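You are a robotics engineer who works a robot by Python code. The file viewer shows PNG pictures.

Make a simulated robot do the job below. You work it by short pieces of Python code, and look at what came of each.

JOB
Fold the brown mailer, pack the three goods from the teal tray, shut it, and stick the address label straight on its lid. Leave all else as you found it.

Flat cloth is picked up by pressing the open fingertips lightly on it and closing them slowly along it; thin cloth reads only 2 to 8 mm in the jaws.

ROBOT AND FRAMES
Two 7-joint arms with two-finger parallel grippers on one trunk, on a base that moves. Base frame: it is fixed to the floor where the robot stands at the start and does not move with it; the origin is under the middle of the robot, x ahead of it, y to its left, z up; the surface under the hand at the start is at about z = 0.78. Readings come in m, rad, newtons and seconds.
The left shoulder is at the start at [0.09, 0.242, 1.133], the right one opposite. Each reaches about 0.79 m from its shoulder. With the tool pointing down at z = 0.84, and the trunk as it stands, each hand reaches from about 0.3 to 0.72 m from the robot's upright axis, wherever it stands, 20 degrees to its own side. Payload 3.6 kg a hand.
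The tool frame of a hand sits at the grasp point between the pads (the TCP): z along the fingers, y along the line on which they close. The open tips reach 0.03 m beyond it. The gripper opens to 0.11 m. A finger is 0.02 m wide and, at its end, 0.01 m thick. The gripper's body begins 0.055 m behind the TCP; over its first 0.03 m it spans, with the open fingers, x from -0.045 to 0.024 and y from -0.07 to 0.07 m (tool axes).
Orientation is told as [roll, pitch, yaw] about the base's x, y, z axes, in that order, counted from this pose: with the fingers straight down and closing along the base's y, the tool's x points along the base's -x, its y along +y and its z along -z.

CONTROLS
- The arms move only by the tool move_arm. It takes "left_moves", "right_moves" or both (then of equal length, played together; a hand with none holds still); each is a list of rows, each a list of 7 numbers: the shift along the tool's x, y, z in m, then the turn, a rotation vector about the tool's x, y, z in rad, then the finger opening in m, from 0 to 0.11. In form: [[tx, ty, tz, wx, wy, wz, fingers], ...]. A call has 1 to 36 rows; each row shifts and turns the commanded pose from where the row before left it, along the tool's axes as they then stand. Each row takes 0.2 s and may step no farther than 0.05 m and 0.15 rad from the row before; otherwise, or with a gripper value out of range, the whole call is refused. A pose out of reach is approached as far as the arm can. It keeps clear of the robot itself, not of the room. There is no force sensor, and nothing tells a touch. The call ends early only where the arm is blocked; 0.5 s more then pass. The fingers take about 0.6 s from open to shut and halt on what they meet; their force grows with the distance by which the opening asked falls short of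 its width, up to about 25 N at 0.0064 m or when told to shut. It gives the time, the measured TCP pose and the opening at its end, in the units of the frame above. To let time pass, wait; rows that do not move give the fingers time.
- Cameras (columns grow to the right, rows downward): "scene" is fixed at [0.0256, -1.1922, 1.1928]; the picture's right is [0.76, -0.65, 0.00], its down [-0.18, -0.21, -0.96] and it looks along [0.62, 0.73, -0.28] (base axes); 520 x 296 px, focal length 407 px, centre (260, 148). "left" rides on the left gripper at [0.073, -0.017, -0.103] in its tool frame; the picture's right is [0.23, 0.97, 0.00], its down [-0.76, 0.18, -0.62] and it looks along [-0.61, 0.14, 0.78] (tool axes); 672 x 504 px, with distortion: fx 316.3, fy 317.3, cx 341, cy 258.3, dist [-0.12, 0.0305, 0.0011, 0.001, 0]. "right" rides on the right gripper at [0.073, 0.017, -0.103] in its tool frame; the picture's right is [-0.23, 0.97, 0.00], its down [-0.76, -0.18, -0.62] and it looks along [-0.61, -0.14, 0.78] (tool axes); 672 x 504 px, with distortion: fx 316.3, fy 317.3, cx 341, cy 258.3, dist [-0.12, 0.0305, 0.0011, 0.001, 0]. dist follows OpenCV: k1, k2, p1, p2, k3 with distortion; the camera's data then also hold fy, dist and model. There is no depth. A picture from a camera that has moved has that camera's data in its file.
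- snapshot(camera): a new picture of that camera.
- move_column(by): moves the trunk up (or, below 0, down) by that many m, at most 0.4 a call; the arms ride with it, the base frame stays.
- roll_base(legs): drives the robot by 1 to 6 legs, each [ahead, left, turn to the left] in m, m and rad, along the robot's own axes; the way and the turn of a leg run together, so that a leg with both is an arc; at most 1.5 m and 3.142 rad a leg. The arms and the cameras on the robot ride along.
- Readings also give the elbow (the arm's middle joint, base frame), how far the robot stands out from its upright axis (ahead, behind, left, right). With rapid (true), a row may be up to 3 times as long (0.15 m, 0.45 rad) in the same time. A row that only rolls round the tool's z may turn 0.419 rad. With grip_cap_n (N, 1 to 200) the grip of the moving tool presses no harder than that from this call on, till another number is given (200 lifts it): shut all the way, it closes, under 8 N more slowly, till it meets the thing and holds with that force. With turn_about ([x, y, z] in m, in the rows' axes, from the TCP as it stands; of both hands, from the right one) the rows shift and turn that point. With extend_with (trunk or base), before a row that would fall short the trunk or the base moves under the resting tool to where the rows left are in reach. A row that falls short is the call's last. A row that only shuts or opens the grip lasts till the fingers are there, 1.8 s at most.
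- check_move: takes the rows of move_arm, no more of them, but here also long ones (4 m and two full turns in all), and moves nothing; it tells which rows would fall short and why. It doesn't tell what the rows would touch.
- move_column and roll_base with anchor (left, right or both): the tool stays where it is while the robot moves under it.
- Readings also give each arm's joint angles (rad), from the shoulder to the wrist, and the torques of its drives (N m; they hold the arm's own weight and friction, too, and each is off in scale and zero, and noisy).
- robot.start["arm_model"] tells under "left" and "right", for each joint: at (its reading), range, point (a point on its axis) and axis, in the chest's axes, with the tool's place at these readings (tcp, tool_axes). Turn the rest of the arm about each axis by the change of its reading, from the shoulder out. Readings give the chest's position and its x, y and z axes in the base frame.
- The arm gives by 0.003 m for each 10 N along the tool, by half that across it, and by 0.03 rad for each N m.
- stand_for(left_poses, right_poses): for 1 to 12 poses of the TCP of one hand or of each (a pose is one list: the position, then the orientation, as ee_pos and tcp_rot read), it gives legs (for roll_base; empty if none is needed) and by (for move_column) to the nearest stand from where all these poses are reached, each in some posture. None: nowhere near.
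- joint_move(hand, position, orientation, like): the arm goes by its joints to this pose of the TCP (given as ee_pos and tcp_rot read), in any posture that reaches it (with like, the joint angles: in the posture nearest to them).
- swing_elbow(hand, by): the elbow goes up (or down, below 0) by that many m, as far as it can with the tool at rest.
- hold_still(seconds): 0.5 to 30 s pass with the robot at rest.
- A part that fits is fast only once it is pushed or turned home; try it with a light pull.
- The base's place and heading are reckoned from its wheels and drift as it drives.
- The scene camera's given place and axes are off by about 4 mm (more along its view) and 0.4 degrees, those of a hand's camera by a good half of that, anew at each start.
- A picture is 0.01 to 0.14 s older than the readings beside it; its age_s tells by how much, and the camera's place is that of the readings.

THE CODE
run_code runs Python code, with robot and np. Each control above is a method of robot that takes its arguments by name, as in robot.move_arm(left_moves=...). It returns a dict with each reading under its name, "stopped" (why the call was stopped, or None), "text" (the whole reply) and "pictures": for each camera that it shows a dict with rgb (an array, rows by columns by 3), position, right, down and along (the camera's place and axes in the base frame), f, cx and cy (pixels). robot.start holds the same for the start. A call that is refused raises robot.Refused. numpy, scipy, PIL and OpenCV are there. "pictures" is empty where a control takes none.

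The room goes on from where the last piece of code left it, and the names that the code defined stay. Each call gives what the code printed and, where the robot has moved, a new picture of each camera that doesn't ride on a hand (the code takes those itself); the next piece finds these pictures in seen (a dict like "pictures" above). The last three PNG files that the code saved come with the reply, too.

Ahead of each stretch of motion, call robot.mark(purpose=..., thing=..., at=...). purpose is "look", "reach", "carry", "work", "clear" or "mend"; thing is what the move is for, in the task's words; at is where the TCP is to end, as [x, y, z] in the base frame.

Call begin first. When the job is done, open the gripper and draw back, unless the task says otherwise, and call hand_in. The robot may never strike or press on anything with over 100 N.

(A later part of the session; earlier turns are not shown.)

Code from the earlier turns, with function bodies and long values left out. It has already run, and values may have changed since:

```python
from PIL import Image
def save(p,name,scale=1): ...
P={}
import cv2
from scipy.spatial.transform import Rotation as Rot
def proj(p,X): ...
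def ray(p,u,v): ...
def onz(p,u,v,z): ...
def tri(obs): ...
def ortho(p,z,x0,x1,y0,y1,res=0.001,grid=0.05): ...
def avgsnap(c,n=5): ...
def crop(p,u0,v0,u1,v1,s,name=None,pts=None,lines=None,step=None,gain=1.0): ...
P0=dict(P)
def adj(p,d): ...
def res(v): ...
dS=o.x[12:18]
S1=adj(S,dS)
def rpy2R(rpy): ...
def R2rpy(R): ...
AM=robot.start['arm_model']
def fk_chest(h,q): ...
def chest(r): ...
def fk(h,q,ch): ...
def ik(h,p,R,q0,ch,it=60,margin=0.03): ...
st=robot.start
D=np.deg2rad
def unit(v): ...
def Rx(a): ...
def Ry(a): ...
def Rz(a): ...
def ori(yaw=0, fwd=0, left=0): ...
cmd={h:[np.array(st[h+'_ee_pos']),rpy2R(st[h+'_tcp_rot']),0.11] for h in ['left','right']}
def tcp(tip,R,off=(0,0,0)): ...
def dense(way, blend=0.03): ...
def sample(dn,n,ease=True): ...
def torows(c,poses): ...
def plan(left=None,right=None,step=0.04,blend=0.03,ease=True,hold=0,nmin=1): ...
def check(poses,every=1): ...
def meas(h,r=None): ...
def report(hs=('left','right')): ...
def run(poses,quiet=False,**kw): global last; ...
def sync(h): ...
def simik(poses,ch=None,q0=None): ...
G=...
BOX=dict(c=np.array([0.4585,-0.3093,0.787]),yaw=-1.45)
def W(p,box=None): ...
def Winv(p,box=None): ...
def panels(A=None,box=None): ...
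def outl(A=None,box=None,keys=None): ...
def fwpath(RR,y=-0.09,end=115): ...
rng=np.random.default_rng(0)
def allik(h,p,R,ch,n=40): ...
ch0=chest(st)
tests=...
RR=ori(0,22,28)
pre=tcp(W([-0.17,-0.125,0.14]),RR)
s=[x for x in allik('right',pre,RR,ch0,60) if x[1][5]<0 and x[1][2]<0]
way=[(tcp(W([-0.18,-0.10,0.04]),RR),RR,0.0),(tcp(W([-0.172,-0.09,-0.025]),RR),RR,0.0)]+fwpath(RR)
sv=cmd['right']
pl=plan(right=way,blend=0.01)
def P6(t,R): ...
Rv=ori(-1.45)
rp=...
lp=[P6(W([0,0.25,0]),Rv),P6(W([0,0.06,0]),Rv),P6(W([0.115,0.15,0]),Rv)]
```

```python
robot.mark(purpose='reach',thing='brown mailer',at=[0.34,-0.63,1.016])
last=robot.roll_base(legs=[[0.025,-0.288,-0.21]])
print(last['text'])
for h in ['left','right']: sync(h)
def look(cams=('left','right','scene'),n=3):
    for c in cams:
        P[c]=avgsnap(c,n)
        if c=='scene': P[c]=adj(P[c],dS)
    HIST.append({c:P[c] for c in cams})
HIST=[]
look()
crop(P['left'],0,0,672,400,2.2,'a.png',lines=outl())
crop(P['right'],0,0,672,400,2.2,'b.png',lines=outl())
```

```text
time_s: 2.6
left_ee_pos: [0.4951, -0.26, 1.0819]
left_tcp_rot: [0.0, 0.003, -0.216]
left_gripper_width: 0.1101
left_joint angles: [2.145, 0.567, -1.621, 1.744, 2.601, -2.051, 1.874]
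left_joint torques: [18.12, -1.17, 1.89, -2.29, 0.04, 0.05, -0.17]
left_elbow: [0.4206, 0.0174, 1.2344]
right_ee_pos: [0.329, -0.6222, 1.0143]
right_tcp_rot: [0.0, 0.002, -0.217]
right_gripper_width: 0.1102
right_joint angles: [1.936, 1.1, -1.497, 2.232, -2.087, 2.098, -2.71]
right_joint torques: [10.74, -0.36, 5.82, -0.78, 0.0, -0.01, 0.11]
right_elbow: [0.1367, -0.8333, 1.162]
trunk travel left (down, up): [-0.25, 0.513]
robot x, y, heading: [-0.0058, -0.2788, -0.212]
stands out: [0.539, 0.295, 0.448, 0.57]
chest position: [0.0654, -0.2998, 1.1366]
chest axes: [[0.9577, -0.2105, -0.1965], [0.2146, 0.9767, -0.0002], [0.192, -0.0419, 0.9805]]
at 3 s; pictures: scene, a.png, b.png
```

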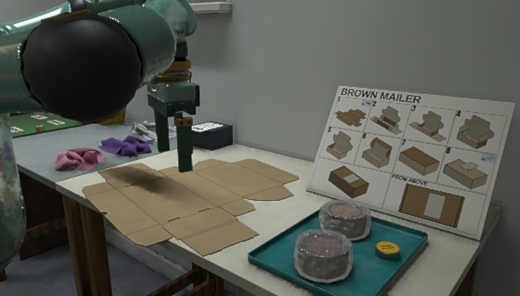

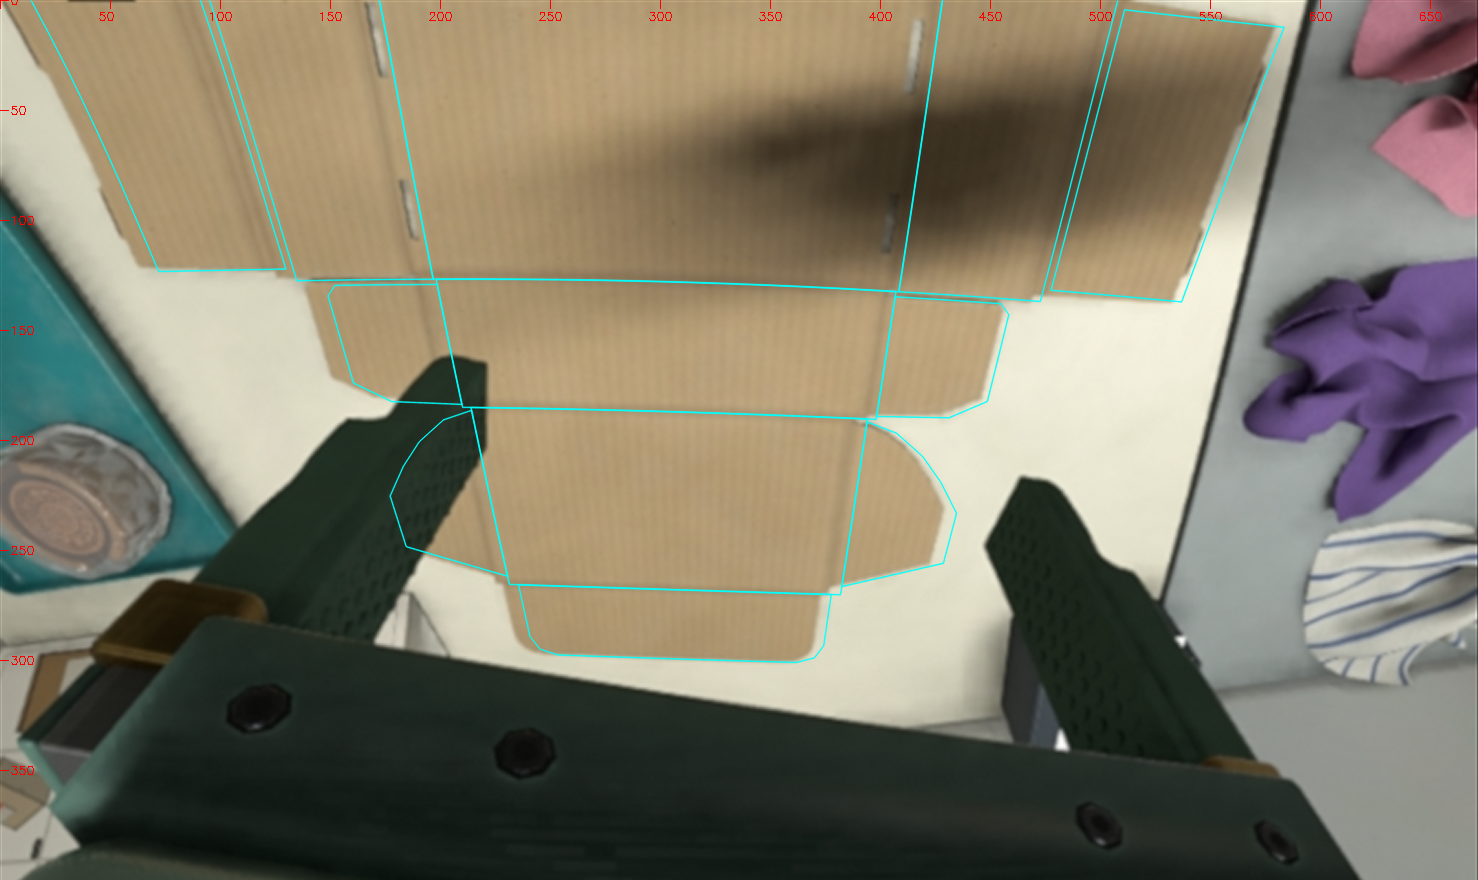

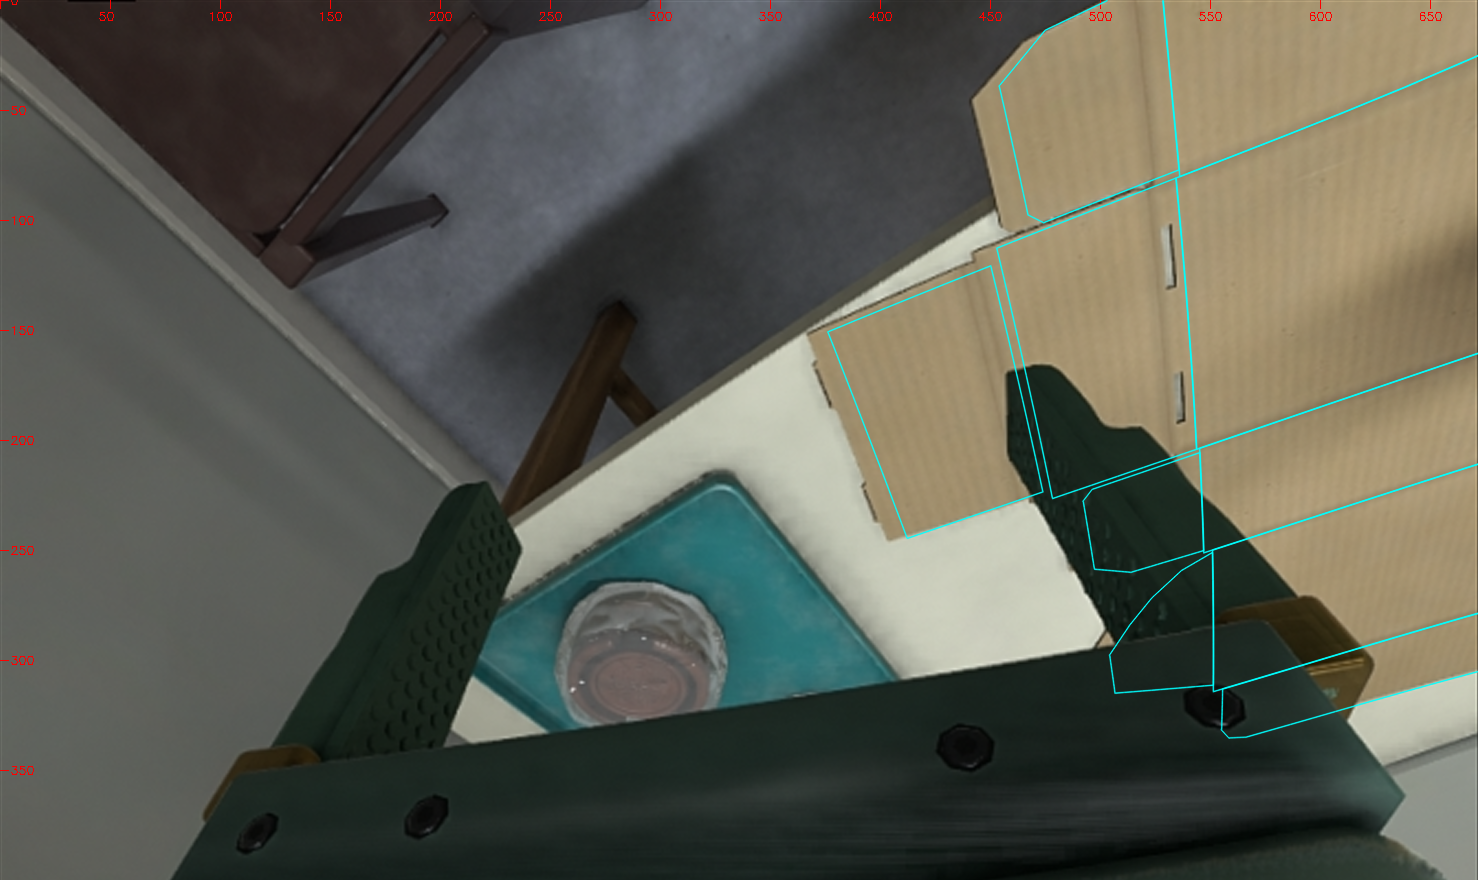

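```python
def patch(p,X,half=0.014,res=0.0004,yaw=0):
    n=int(half/res);g=np.arange(-n,n+1)*res
    A,B=np.meshgrid(g,g,indexing='ij')
    pts=X+np.stack([A.ravel(),B.ravel(),0*A.ravel()],-1)@Rz(yaw).T
    uv=proj(p,pts).astype(np.float32)
    h,w=p['rgb'].shape[:2]
    ok=(uv[:,0]>1).all() and (uv[:,0]<w-2).all() and (uv[:,1]>3).all() and (uv[:,1]<h-2).all()
    im=cv2.remap(p['rgb'].astype(np.float32),uv[:,0].reshape(A.shape),uv[:,1].reshape(A.shape),cv2.INTER_CUBIC)
    return im,ok
def feat(im): 
    s=im.sum(2)+30;return cv2.GaussianBlur((im[:,:,2]/s+0.05*np.log(s)).astype(np.float32),(0,0),1.5)
def match(ref,p,X,srch=0.006,res=0.0004,half=0.014):
    im,ok=patch(p,X,half+srch,res)
    if not ok: return None
    m=cv2.matchTemplate(feat(im),feat(ref),cv2.TM_CCOEFF_NORMED)
    i,j=np.unravel_index(m.argmax(),m.shape)
    if min(i,j)==0 or i==m.shape[0]-1 or j==m.shape[1]-1: return None
    di=0.5*(m[i-1,j]-m[i+1,j])/(m[i-1,j]-2*m[i,j]+m[i+1,j]);dj=0.5*(m[i,j-1]-m[i,j+1])/(m[i,j-1]-2*m[i,j]+m[i,j+1])
    c=(m.shape[0]-1)/2
    return X+np.array([(i+di-c)*res,(j+dj-c)*res,0]),m[i,j]
FP=[]
for sy in (1,-1):
    FP+=[(-0.053,sy*0.128),(-0.023,sy*0.128),(0.023,sy*0.128),(0.053,sy*0.128),(-0.0743,sy*0.132),(0.0743,sy*0.132),(-0.0675,sy*0.300),(0.0675,sy*0.300),(-0.074,sy*0.212),(0.074,sy*0.212),(-0.138,sy*0.198),(-0.153,sy*0.13),(0.138,sy*0.198),(0.154,sy*0.15),(0.222,sy*0.197),(0.266,sy*0.197),(0.296,sy*0.122),(0.368,sy*0.112)]
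FP+=[(-0.148,0)]
FP=np.array([(a,b,0) for a,b in FP])
BOX0=dict(c=BOX['c'].copy(),yaw=BOX['yaw'])
BOX1=dict(c=BOX['c']+[-0.001,-0.009,0],yaw=BOX['yaw'])
views=[('right',P0['right'],0),('left',P['left'],1),('right',P['right'],1),('left',P0['left'],0),('scene',P0['scene'],0)]
boxes=[BOX0,BOX1]
OBS=[];REF={}
for k,f in enumerate(FP):
    for vi,(c,p,b) in enumerate(views[:3]):
        ref,ok=patch(p,W(f,boxes[b]))
        if ok and ref.mean(2).min()>45 or (ok and f[0]<-0.1): break
    else: continue
    REF[k]=(ref,vi);o=[(vi,k,proj(p,W(f,boxes[b]))[0],1)]
    for vj,(c,p,b) in enumerate(views):
        if vj==vi: continue
        q=S1 if c=='scene' else p
        m=match(ref,q,W(f,boxes[b]))
        if m and m[1]>0.85: o.append((vj,k,proj(q,m[0])[0],m[1]))
    print(k,f[:2],[(x[0],round(float(x[3]),2)) for x in o])
    if len(o)>1: OBS+=o
```

```text
0 [-0.053  0.128] [(0, 1.0)]
1 [-0.023  0.128] [(0, 1.0)]
2 [0.023 0.128] [(0, 1.0), (3, 0.86)]
3 [0.053 0.128] [(0, 1.0)]
4 [-0.0743  0.132 ] [(0, 1.0)]
5 [0.0743 0.132 ] [(0, 1.0)]
7 [0.0675 0.3   ] [(0, 1.0), (3, 1.0)]
8 [-0.074  0.212] [(0, 1.0)]
9 [0.074 0.212] [(1, 1.0), (3, 0.99), (4, 0.98)]
12 [0.138 0.198] [(1, 1.0), (3, 1.0), (4, 0.96)]
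13 [0.154 0.15 ] [(0, 1.0), (1, 0.98), (3, 0.99), (4, 0.96)]
14 [0.222 0.197] [(0, 1.0), (1, 1.0)]
15 [0.266 0.197] [(1, 1.0), (4, 0.96)]
16 [0.296 0.122] [(1, 1.0), (4, 0.96)]
17 [0.368 0.112] [(1, 1.0), (4, 0.97)]
18 [-0.053 -0.128] [(2, 1.0)]
19 [-0.023 -0.128] [(1, 1.0)]
20 [ 0.023 -0.128] [(1, 1.0)]
21 [ 0.053 -0.128] [(1, 1.0)]
22 [-0.0743 -0.132 ] [(0, 1.0)]
23 [ 0.0743 -0.132 ] [(1, 1.0)]
24 [-0.0675 -0.3   ] [(0, 1.0)]
25 [ 0.0675 -0.3   ] [(0, 1.0), (1, 1.0), (2, 1.0), (4, 0.98)]
26 [-0.074 -0.212] [(0, 1.0), (2, 0.97), (4, 0.95)]
27 [ 0.074 -0.212] [(1, 1.0), (4, 0.96)]
28 [-0.138 -0.198] [(0, 1.0)]
29 [-0.153 -0.13 ] [(0, 1.0), (4, 0.92)]
30 [ 0.138 -0.198] [(1, 1.0), (4, 0.99)]
31 [ 0.154 -0.15 ] [(0, 1.0), (4, 0.94)]
32 [ 0.222 -0.197] [(0, 1.0), (4, 0.98)]
34 [ 0.296 -0.122] [(1, 1.0), (4, 0.98)]
35 [ 0.368 -0.112] [(1, 1.0), (4, 0.98)]
at 3 s; pictures: none, as the robot has not moved
```

```python
def toolcam(p,h,r):
    tp,R=meas(h,r);q=dict(p)
    q['position']=R.T@(p['position']-tp)
    for k in ['right','down','along']: q[k]=R.T@p[k]
    return q
def fingerlines(w):
    Ls=[]
    for s in (1,-1):
        y=s*w/2
        Ls+=[[(0.01,y,-0.05),(0.01,y,0.03),(-0.01,y,0.03),(-0.01,y,-0.05)],[(0.01,y,0.03),(0.01,y+s*0.01,0.03),(0.01,y+s*0.01,0.0)]]
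    return Ls
ims=[]
for h in ['left','right']:
    q=toolcam(P[h],h,last);print(h,{k:np.round(q[k],4) for k in ['position','right','down','along']})
    ims.append(np.hstack([crop(q,150,140,250,300,5,lines=fingerlines(0.11),gain=2.2),crop(q,435,140,545,300,5,lines=fingerlines(0.11),gain=2.2)]))
Image.fromarray(ims[0]).save('a.png');Image.fromarray(ims[1]).save('b.png')
```

```text
left {'position': array([ 0.0725, -0.0198, -0.1019]), 'right': array([0.2277, 0.9737, 0.0015]), 'down': array([-0.7592,  0.1786, -0.6258]), 'along': array([-0.6096,  0.1413,  0.78  ])}
right {'position': array([ 0.0723,  0.0157, -0.1033]), 'right': array([-2.265e-01,  9.740e-01, -1.000e-04]), 'down': array([-0.7612, -0.177 , -0.6238]), 'along': array([-0.6076, -0.1413,  0.7816])}
at 3 s; pictures: a.png, b.png
```

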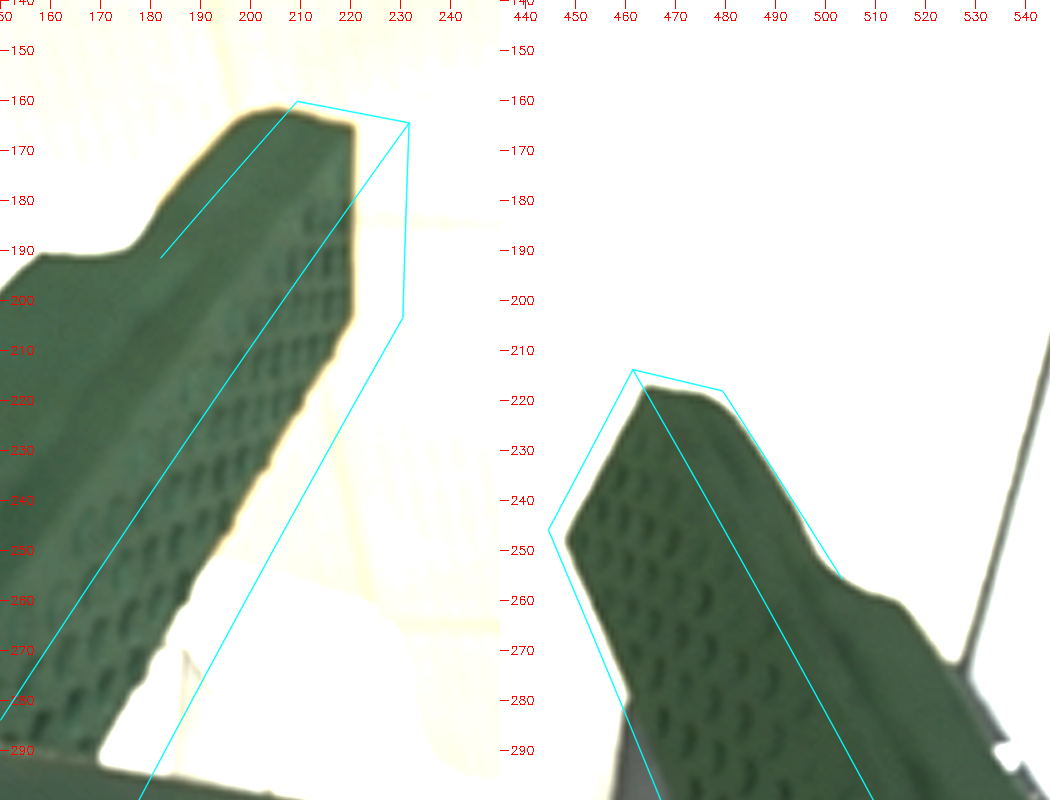

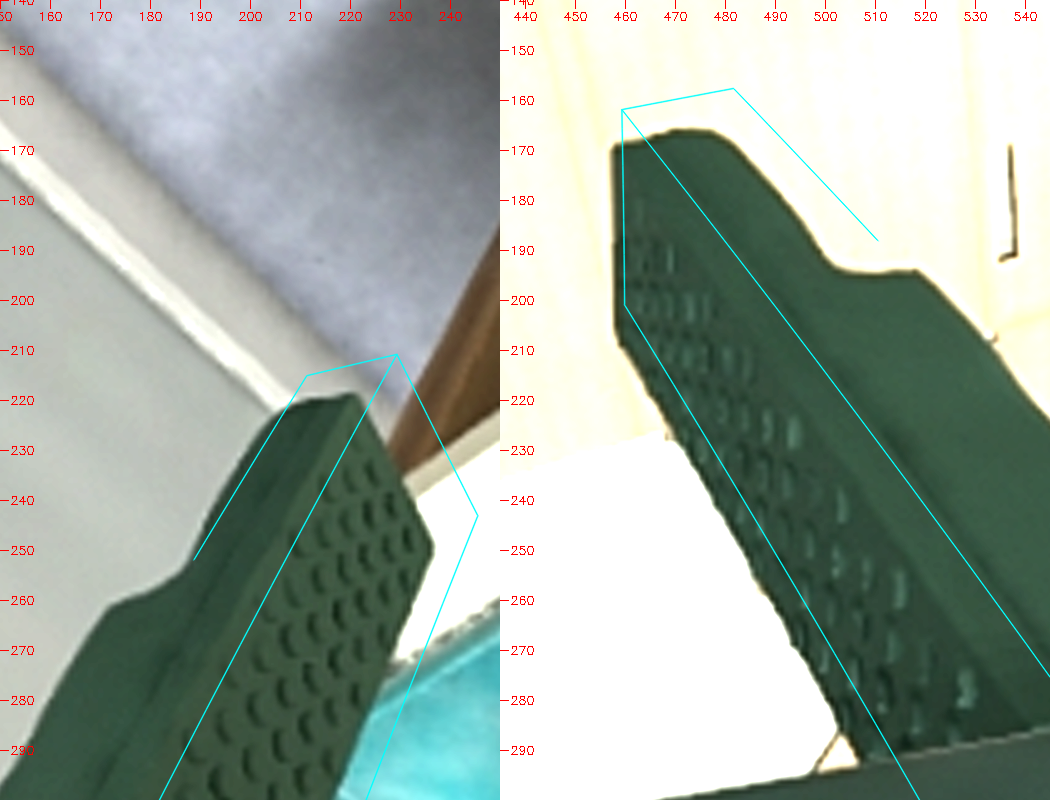

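```python
BOX['c']=BOX0['c']+[-0.001,-0.009,0]
ODO=np.array([-0.001,-0.009,0]);dS=dS+np.r_[ODO,0,0,0]
ch=chest(last)
for yaw,fw,lf in [(0,22,0),(0,22,12),(0,22,22)]:
    RR=ori(yaw,fw,lf)
    pre=tcp(W([-0.165,-0.11,0.14]),RR);print(yaw,fw,lf,pre)
    s=[x for x in allik('right',pre,RR,ch,50) if x[1][5]<0 and x[1][2]<0];s.sort(key=lambda x:abs(x[1][0]-1.4))
    way=[(tcp(W([-0.18,-0.10,0.04]),RR),RR,0.0),(tcp(W([-0.172,-0.09,-0.025]),RR),RR,0.0)]+fwpath(RR)
    sv=cmd['right'];cmd['right']=[pre,RR,0.11];pl=plan(right=way,blend=0.01);cmd['right']=sv
    for x in s[:3]:
        print(round(x[0],2),x[1].round(2),x[2].round(2));simik(pl,q0={'right':x[1]})
```

```text
0 22 0 [ 0.27853113 -0.42408952  0.95481552]
0 22 12 [ 0.27853113 -0.42987269  0.95420768]
0 22 22 [ 0.27853113 -0.4345094   0.9527901 ]
at 3 s; pictures: none, as the robot has not moved
```

```python
RR=ori(-1.45,20,0);Rp=ori(-1.45,0,0)
pre=tcp(W([-0.14,-0.14,0.14]),Rp);print(pre)
s=[x for x in allik('right',pre,Rp,ch,50) if x[1][5]<0 and x[1][2]<0];s.sort(key=lambda x:abs(x[1][0]-1.4))
way=[(tcp(W([-0.172,-0.10,0.04]),ori(-1.45,6)),ori(-1.45,6),0.0),(tcp(W([-0.168,-0.085,-0.025]),RR),RR,0.0)]+fwpath(RR,-0.085)
sv=cmd['right'];cmd['right']=[pre,Rp,0.11];pl=plan(right=way,blend=0.01);cmd['right']=sv
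for x in s[:4]:
    print(round(x[0],2),x[1].round(2),x[2].round(2));simik(pl,q0={'right':x[1]})
```

```text
[ 0.31400219 -0.45471253  0.957     ]
0.2 [ 1.64  0.56 -1.39  2.32  2.31 -2.15  2.3 ] [ 0.27 -0.74  1.1 ]
right worst 0.0001 min [ 1.11  0.38 -1.7   2.17  1.24 -2.26  2.22] max [ 1.59  0.54 -1.41  2.4   2.23 -2.12  2.51] end [ 1.3   0.38 -1.42  2.17  1.59 -2.17  2.22]
0.2 [ 1.65  0.56 -1.4   2.32  2.3  -2.13  2.29] [ 0.27 -0.74  1.11]
right worst 0.0001 min [ 1.13  0.38 -1.72  2.17  1.24 -2.24  2.22] max [ 1.6   0.54 -1.43  2.4   2.22 -2.1   2.51] end [ 1.32  0.38 -1.45  2.17  1.59 -2.14  2.22]
0.2 [ 1.73  0.57 -1.48  2.32  2.27 -2.02  2.23] [ 0.27 -0.74  1.12]
right worst 0.0001 min [ 1.25  0.38 -1.82  2.17  1.24 -2.11  2.22] max [ 1.68  0.55 -1.5   2.4   2.18 -2.    2.52] end [ 1.44  0.39 -1.56  2.17  1.57 -2.01  2.22]
0.2 [ 1.75  0.57 -1.5   2.32  2.26 -1.99  2.21] [ 0.27 -0.74  1.13]
right worst 0.0001 min [ 1.28  0.37 -1.84  2.17  1.24 -2.07  2.22] max [ 1.71  0.55 -1.52  2.4   2.17 -1.97  2.53] end [ 1.47  0.39 -1.59  2.17  1.57 -1.97  2.22]
at 3 s; pictures: none, as the robot has not moved
```

```python
robot.mark(purpose='reach',thing='front wall of the brown mailer',at=[float(x) for x in pre])
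last=robot.joint_move(hand='right',position=[float(x) for x in pre],orientation=[float(x) for x in R2rpy(Rp)],like=[1.64,0.56,-1.39,2.32,2.31,-2.15,2.3])
print(last['text'])
cmd['right']=[pre,Rp,0.11]
report()
look()
crop(P['right'],0,0,672,400,2.2,'b.png',lines=outl())
print({k:np.round(toolcam(P['right'],'right',last)[k],4) for k in ['position','right','down','along']})
print({k:np.round(toolcam(P['left'],'left',last)[k],4) for k in ['position','right','down','along']})
```

```text
time_s: 8.1
left_ee_pos: [0.4949, -0.26, 1.0821]
left_tcp_rot: [0.0, 0.001, -0.216]
left_gripper_width: 0.1101
left_joint angles: [2.145, 0.567, -1.62, 1.744, 2.599, -2.051, 1.874]
left_joint torques: [17.66, -0.86, 1.9, -2.33, -0.01, 0.05, -0.16]
left_elbow: [0.4206, 0.0174, 1.2344]
right_ee_pos: [0.3141, -0.4549, 0.9563]
right_tcp_rot: [0.004, 0.001, -0.025]
right_gripper_width: 0.1102
right_joint angles: [1.649, 0.564, -1.403, 2.314, 2.297, -2.121, 2.279]
right_joint torques: [12.75, 1.04, 5.54, 0.25, 0.07, 0.04, 0.08]
right_elbow: [0.2721, -0.738, 1.1033]
trunk travel left (down, up): [-0.25, 0.513]
robot x, y, heading: [-0.0058, -0.2787, -0.212]
stands out: [0.538, 0.295, 0.448, 0.448]
chest position: [0.0651, -0.2998, 1.1367]
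chest axes: [[0.9577, -0.2104, -0.1962], [0.2146, 0.9767, 0.0], [0.1916, -0.0421, 0.9806]]
left tcp [ 0.4949 -0.26    1.0821] tip [ 0.4949 -0.26    1.0521] err mm [-0.2  0.   0.2] rot [-0.  -0.1 -0. ] w 0.1101 q [ 2.14  0.57 -1.62  1.74  2.6  -2.05  1.87] tau [17.7 -0.9  1.9 -2.3 -0.   0.  -0.2]
right tcp [ 0.3141 -0.4549  0.9563] tip [ 0.3141 -0.4548  0.9263] err mm [ 0.1 -0.2 -0.7] rot [0.2 0.1 0. ] w 0.1102 q [ 1.65  0.56 -1.4   2.31  2.3  -2.12  2.28] tau [12.8  1.   5.5  0.2  0.1  0.   0.1]
{'position': array([ 0.0718,  0.0165, -0.1015]), 'right': array([-0.2257,  0.9742,  0.0023]), 'down': array([-0.7617, -0.175 , -0.624 ]), 'along': array([-0.6074, -0.1425,  0.7815])}
{'position': array([ 0.0723, -0.0199, -0.102 ]), 'right': array([2.277e-01, 9.737e-01, 9.000e-04]), 'down': array([-0.7603,  0.1784, -0.6246]), 'along': array([-0.6083,  0.1415,  0.781 ])}
at 8 s; pictures: scene, b.png
```

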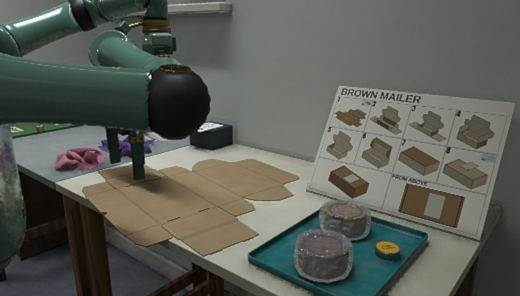

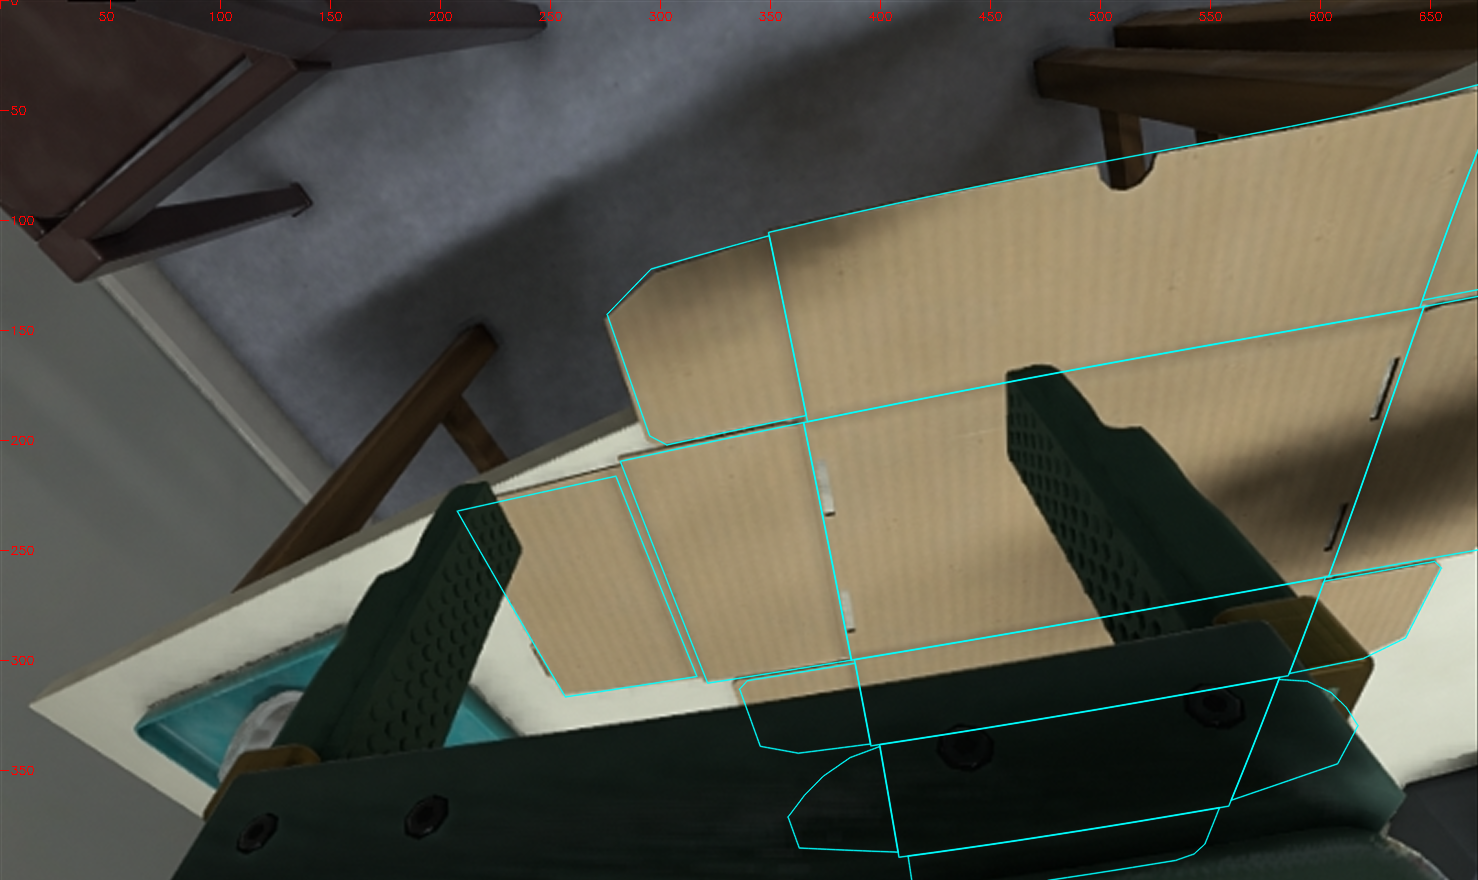

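```python
Rv=ori(BOX['yaw'])
Lh=W([0.04,0.075,0])
pl=plan(left=[(tcp(Lh+[0,0,0.08],Rv),Rv,0.0),(tcp(Lh+[0,0,0.008],Rv),Rv,0.0)],
        right=[(tcp(W([-0.174,-0.10,0.04]),ori(-1.45,6)),ori(-1.45,6),0.0),(tcp(W([-0.170,-0.085,-0.02]),RR),RR,0.0)],blend=0.03)
r=check(pl)
if 'every row is in reach' in r['text']:
    robot.mark(purpose='reach',thing='base and front wall of the brown mailer',at=[float(x) for x in pl['right'][-1][0]])
    run(pl)
    look()
    crop(P['left'],0,0,672,400,2.2,'a.png',lines=outl())
    crop(P['right'],0,0,672,400,2.2,'b.png',lines=outl())
    crop(P['scene'],40,80,310,290,5,'c.png',lines=outl(),gain=1.3)
```

```text
8 rows: right hand would fall short: row 4, 5, 6, 7, 8 (row 4: the arm would meet the robot's body; short by 0.007 m and 0.0 rad; the last pose is in reach with the trunk moved by 0.05 m; with extend_with the robot looks for a place from which the rows are in reach)
at 8 s; pictures: scene
```

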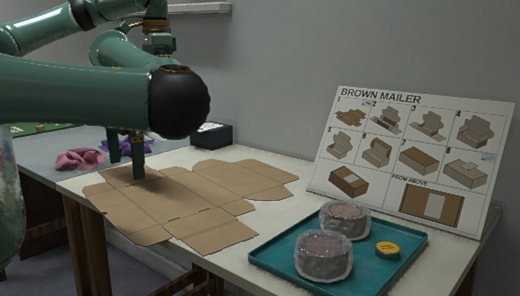

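```python
for yaw,fw,lf,y in [(0,20,15,-0.095),(0,18,25,-0.095),(45,20,15,-0.095),(88,20,10,-0.095),(0,12,15,-0.095)]:
    RR=ori(yaw,fw,lf);Rm=ori(yaw*0.8,6,lf*0.8)
    way=[(tcp(W([-0.172,y-0.015,0.04]),Rm),Rm,0.0),(tcp(W([-0.168,y,-0.02]),RR),RR,0.0)]+fwpath(RR,y)
    print(yaw,fw,lf);check(plan(right=way,blend=0.01))
```

```text
0 20 15
11 rows: every row is in reach
0 18 25
11 rows: every row is in reach
45 20 15
14 rows: every row is in reach
88 20 10
20 rows: every row is in reach
0 12 15
11 rows: every row is in reach
at 8 s; pictures: scene
```

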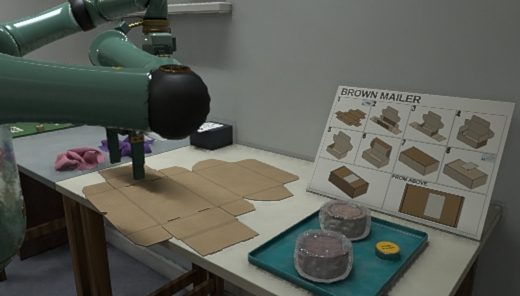

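```python
RR=ori(-1.45,20,15);Rm=ori(-1.45,6,12)
pl=plan(left=[(tcp(Lh+[0,0,0.08],Rv),Rv,0.0),(tcp(Lh+[0,0,0.008],Rv),Rv,0.0)],
        right=[(tcp(W([-0.174,-0.11,0.04]),Rm),Rm,0.0),(tcp(W([-0.168,-0.095,-0.02]),RR),RR,0.0)],blend=0.02,step=0.035)
def go(pl,purpose,thing,hand=None,**kw):
    r=check(pl)
    if 'every row is in reach' not in r['text']: print('NOT RUN');return False
    hand=hand or list(pl)[-1]
    robot.mark(purpose=purpose,thing=thing,at=[float(x) for x in pl[hand][-1][0]])
    return run(pl,**kw)
def show(A=None,cams=('left','right','scene'),keys=None,g=1.0):
    look(cams);Ls=outl(A,keys=keys) if A is not False else None
    if 'left' in cams: crop(P['left'],0,0,672,400,2,'a.png',lines=Ls,gain=g)
    if 'right' in cams: crop(P['right'],0,0,672,400,2,'b.png',lines=Ls,gain=g)
    if 'scene' in cams: crop(P['scene'],40,50,320,290,4.5,'c.png',lines=Ls,gain=1.3)
if go(pl,'reach','base and front wall of the brown mailer'): show()
```

```text
9 rows: every row is in reach
t 11.1
left tcp [ 0.4989 -0.2425  0.8247] tip [ 0.499  -0.2427  0.7947] err mm [-0.5  1.8 -0.3] rot [-0.3 -0.1 -0.2] w 0.0 q [ 1.58  0.62 -1.71  1.8   1.85 -1.63  1.88] tau [17.8 -0.   1.7  1.6 -0.   0.1 -0.1]
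right tcp [ 0.2775 -0.4177  0.7926] tip [ 0.2877 -0.4104  0.7653] err mm [ 0.6 -1.4 -1.6] rot [-0.1  0.1  0.3] w 0.0 q [ 0.83  0.67 -1.44  2.45  0.98 -1.79  2.02] tau [ 8.   2.1  3.7  4.6 -0.2  0.   0.1]
at 11 s; pictures: scene, a.png, b.png, c.png
```

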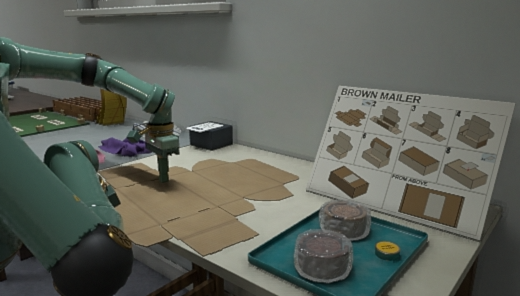

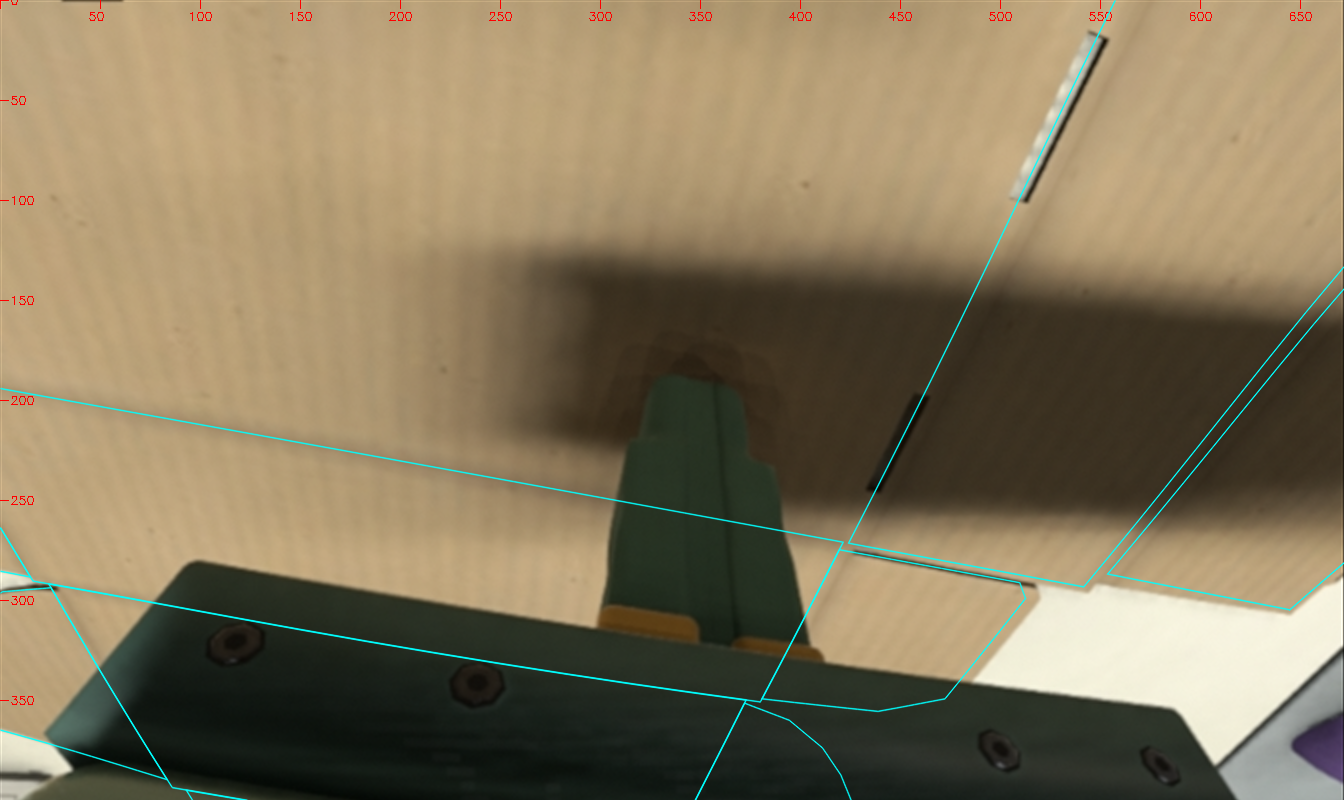

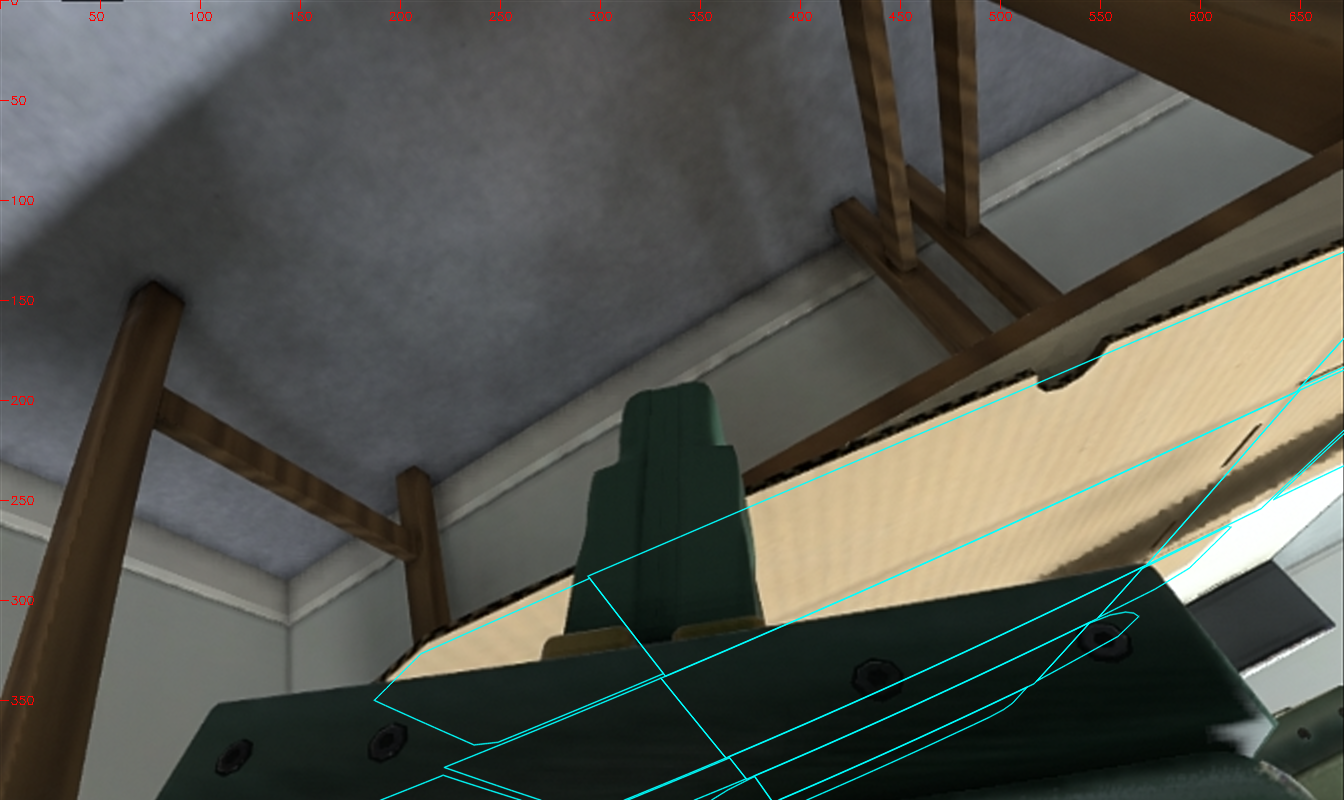

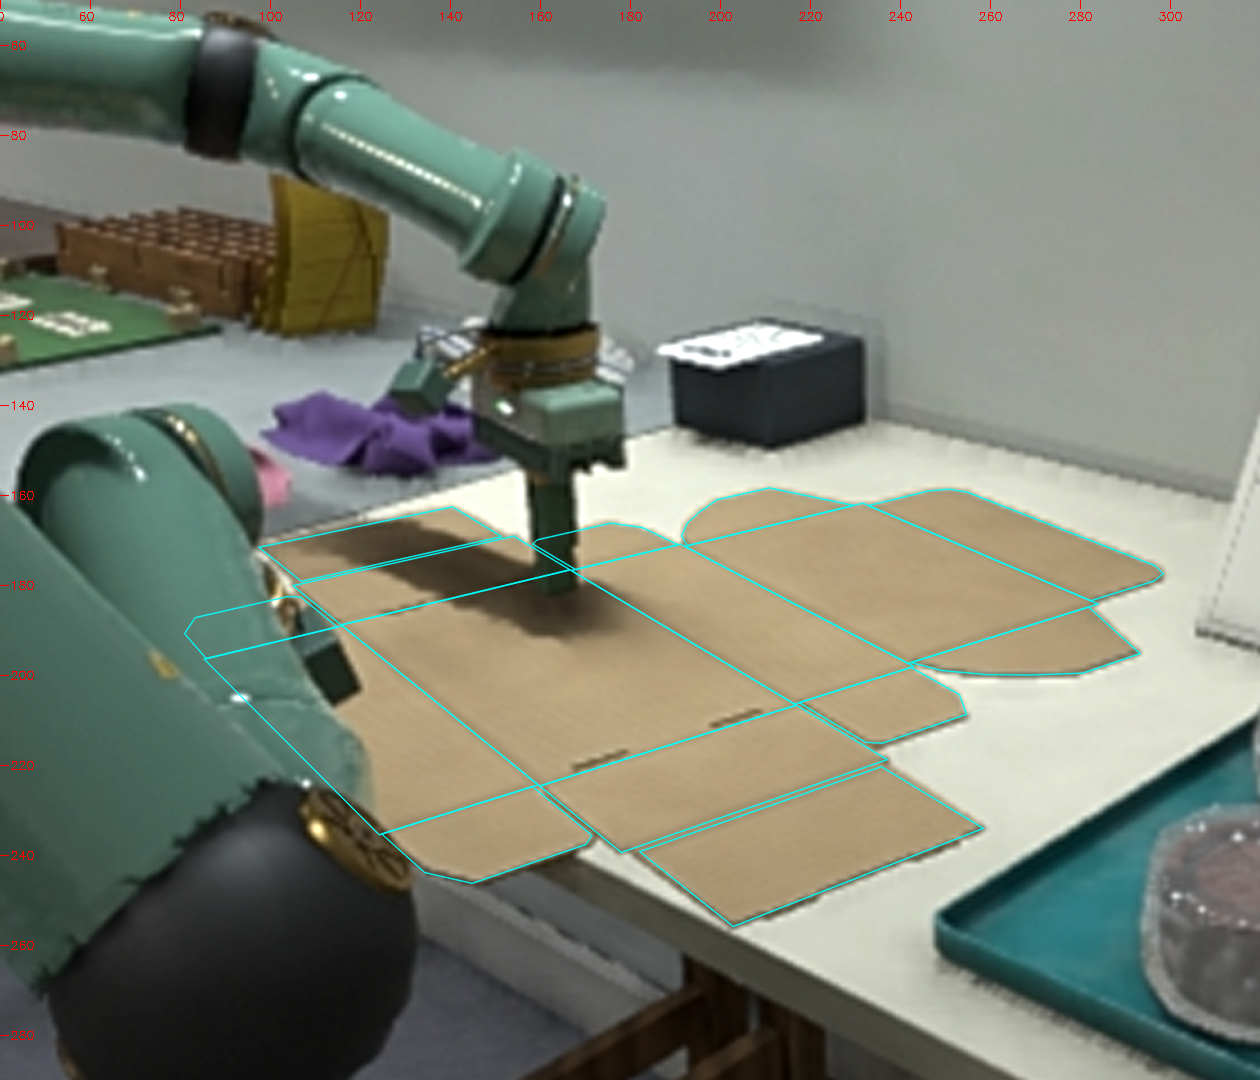

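```python
def report(hs=('left','right')):
    for h in hs:
        p,R=meas(h)
        print(h,'tip(box)',Winv(p+0.03*R[:,2]).round(4),'err mm',((p-cmd[h][0])*1000).round(1),'rot',np.rad2deg(Rot.from_matrix(R@cmd[h][1].T).as_rotvec()).round(1),'w',last[h+'_gripper_width'],'q',np.round(last[h+'_joint angles'],2),'tau',np.round(last[h+'_joint torques'],1),'elb',np.round(last[h+'_elbow'],2))
def force(h,r0,r1):
    q=r1[h+'_joint angles'];pp,RR_,pts,axs=fk(h,q,chest(r1));tip=pp+0.03*RR_[:,2]
    J=np.cross(axs,tip-pts);dt=np.array(r1[h+'_joint torques'])-r0[h+'_joint torques']
    w=np.array([1,1.5,2,2,8,8,8.])
    return -np.linalg.lstsq(J*w[:,None],dt*w,rcond=None)[0]
r0=last
pl=plan(left=[(tcp(Lh+[0,0,-0.005],Rv),Rv,0.0)],step=0.008)
go(pl,'work','base of the brown mailer (hold down)');print(force('left',r0,last))
```

```text
2 rows: every row is in reach
t 11.8
left tip(box) [ 0.0394  0.0757 -0.0036] err mm [-0.7  0.8  1.4] rot [-0.3 -0.1 -0.2] w 0.0 q [ 1.56  0.62 -1.71  1.78  1.82 -1.61  1.86] tau [16.8 -0.5  1.2  1.  -0.   0.  -0.2] elb [0.43 0.03 1.07]
[-0.20151566 -0.20122399  2.01968137]
at 12 s; pictures: scene
```

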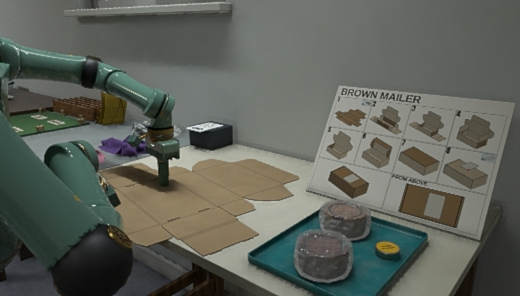

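```python
pl=plan(left=[(tcp(Lh+[0,0,-0.008],Rv),Rv,0.0)],step=0.008)
go(pl,'work','base of the brown mailer (hold down)');print(force('left',r0,last))
look(('left',));crop(P['left'],250,130,500,330,5,'a.png',gain=2)
```

```text
1 rows: every row is in reach
t 12.1
left tip(box) [ 0.0394  0.0757 -0.0037] err mm [-0.7  0.8  4.3] rot [-0.3 -0.2 -0.2] w 0.0 q [ 1.56  0.62 -1.71  1.78  1.82 -1.61  1.86] tau [14.2 -1.1  0.3  0.2 -0.3  0.3 -0.2] elb [0.43 0.03 1.07]
[-1.71572656  1.8199247   8.34345744]
at 12 s; pictures: scene, a.png
```

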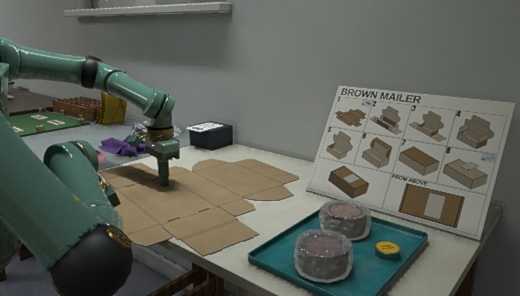

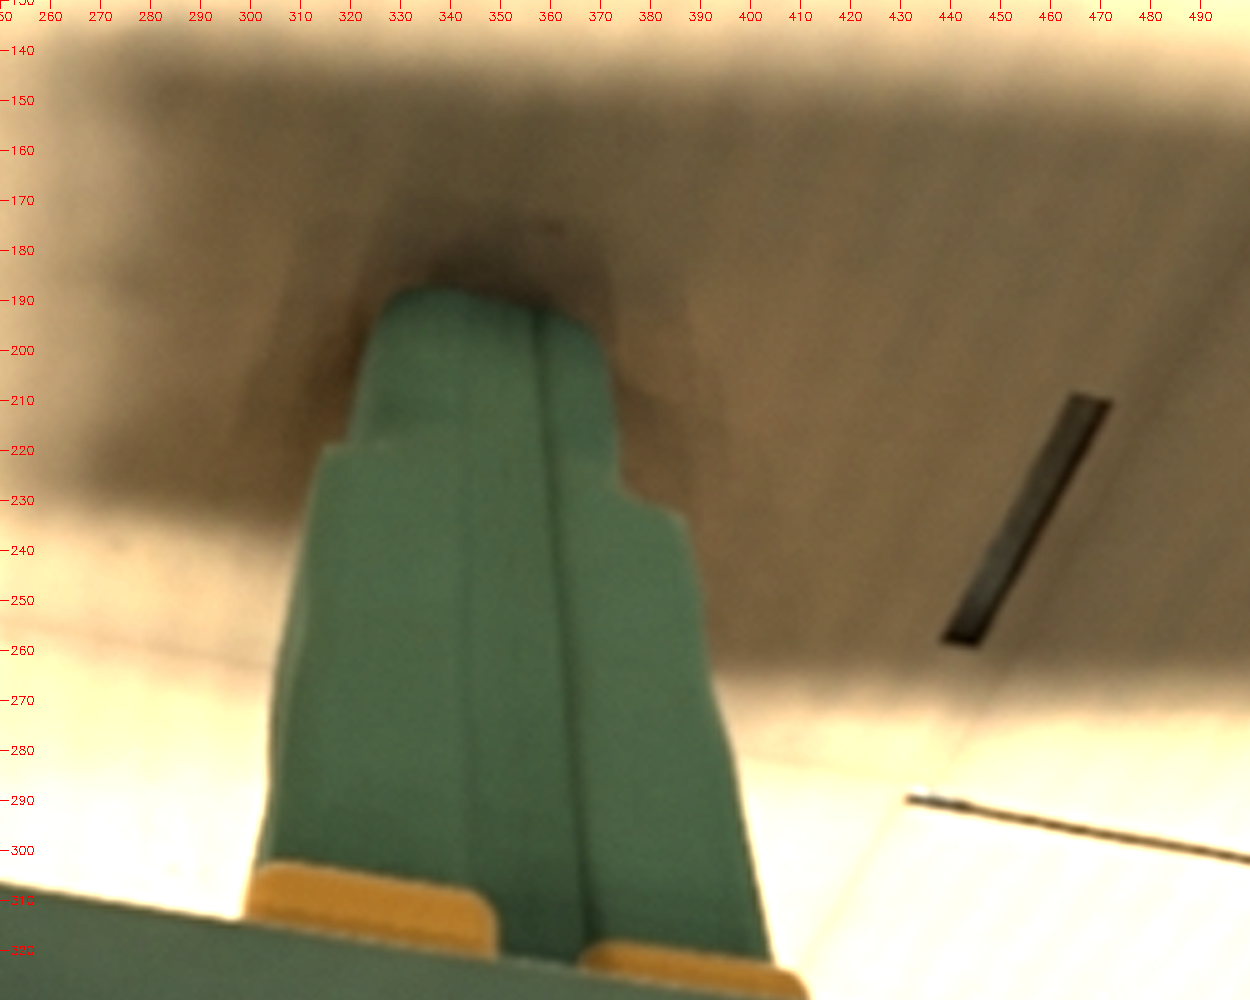

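```python
BOX['c'][2]=0.7845
def cornerpose(cx,cy,cz,R,g=0.0): return (tcp(W([cx,cy,cz]),R,off=np.array([-0.01,0,0])),R,g)
a=G['a'];yy=-0.095;u=np.array([np.sin(D(20)),-np.cos(D(20))])
way=[cornerpose(-0.152,yy,-0.034,RR),cornerpose(-0.1445,yy,-0.037,RR)]
for th in range(0,71,10):
    E=np.array([-a-G['hf']*np.cos(D(th)),G['hf']*np.sin(D(th))-0.001]);c=E+(0.028-0.013*th/70)*u
    way.append(cornerpose(c[0],yy,c[1],RR))
def fwc(th,r=0.064): return cornerpose(-a-r*np.cos(D(th))-0.0015*np.sin(D(th)),yy,r*np.sin(D(th)),RR)
way+=[fwc(t) for t in (80,90,100,110,118)]
pl=plan(right=way,blend=0.004,step=0.014)
if go(pl,'work','front wall of the brown mailer'):
    report(['left']);show(dict(F=118))
```

```text
15 rows: every row is in reach
t 15.4
right tip(box) [-0.0547 -0.0919  0.0536] err mm [0.5 2.2 0.4] rot [-0.   0.3 -0. ] w 0.0 q [ 1.11  0.55 -1.24  2.22  1.41 -1.83  1.91] tau [11.9  0.5  6.3  3.  -0.8  0.4  0.1] elb [ 0.22 -0.72  0.97]
left tip(box) [ 0.0417  0.0753 -0.0022] err mm [1.5 0.3 3.3] rot [-0.1 -0.3 -0.3] w 0.0 q [ 1.56  0.62 -1.71  1.77  1.82 -1.61  1.86] tau [13.8 -1.2 -0.3  2.4  0.6  0.4 -0.1] elb [0.43 0.03 1.07]
at 15 s; pictures: scene, a.png, b.png, c.png
```

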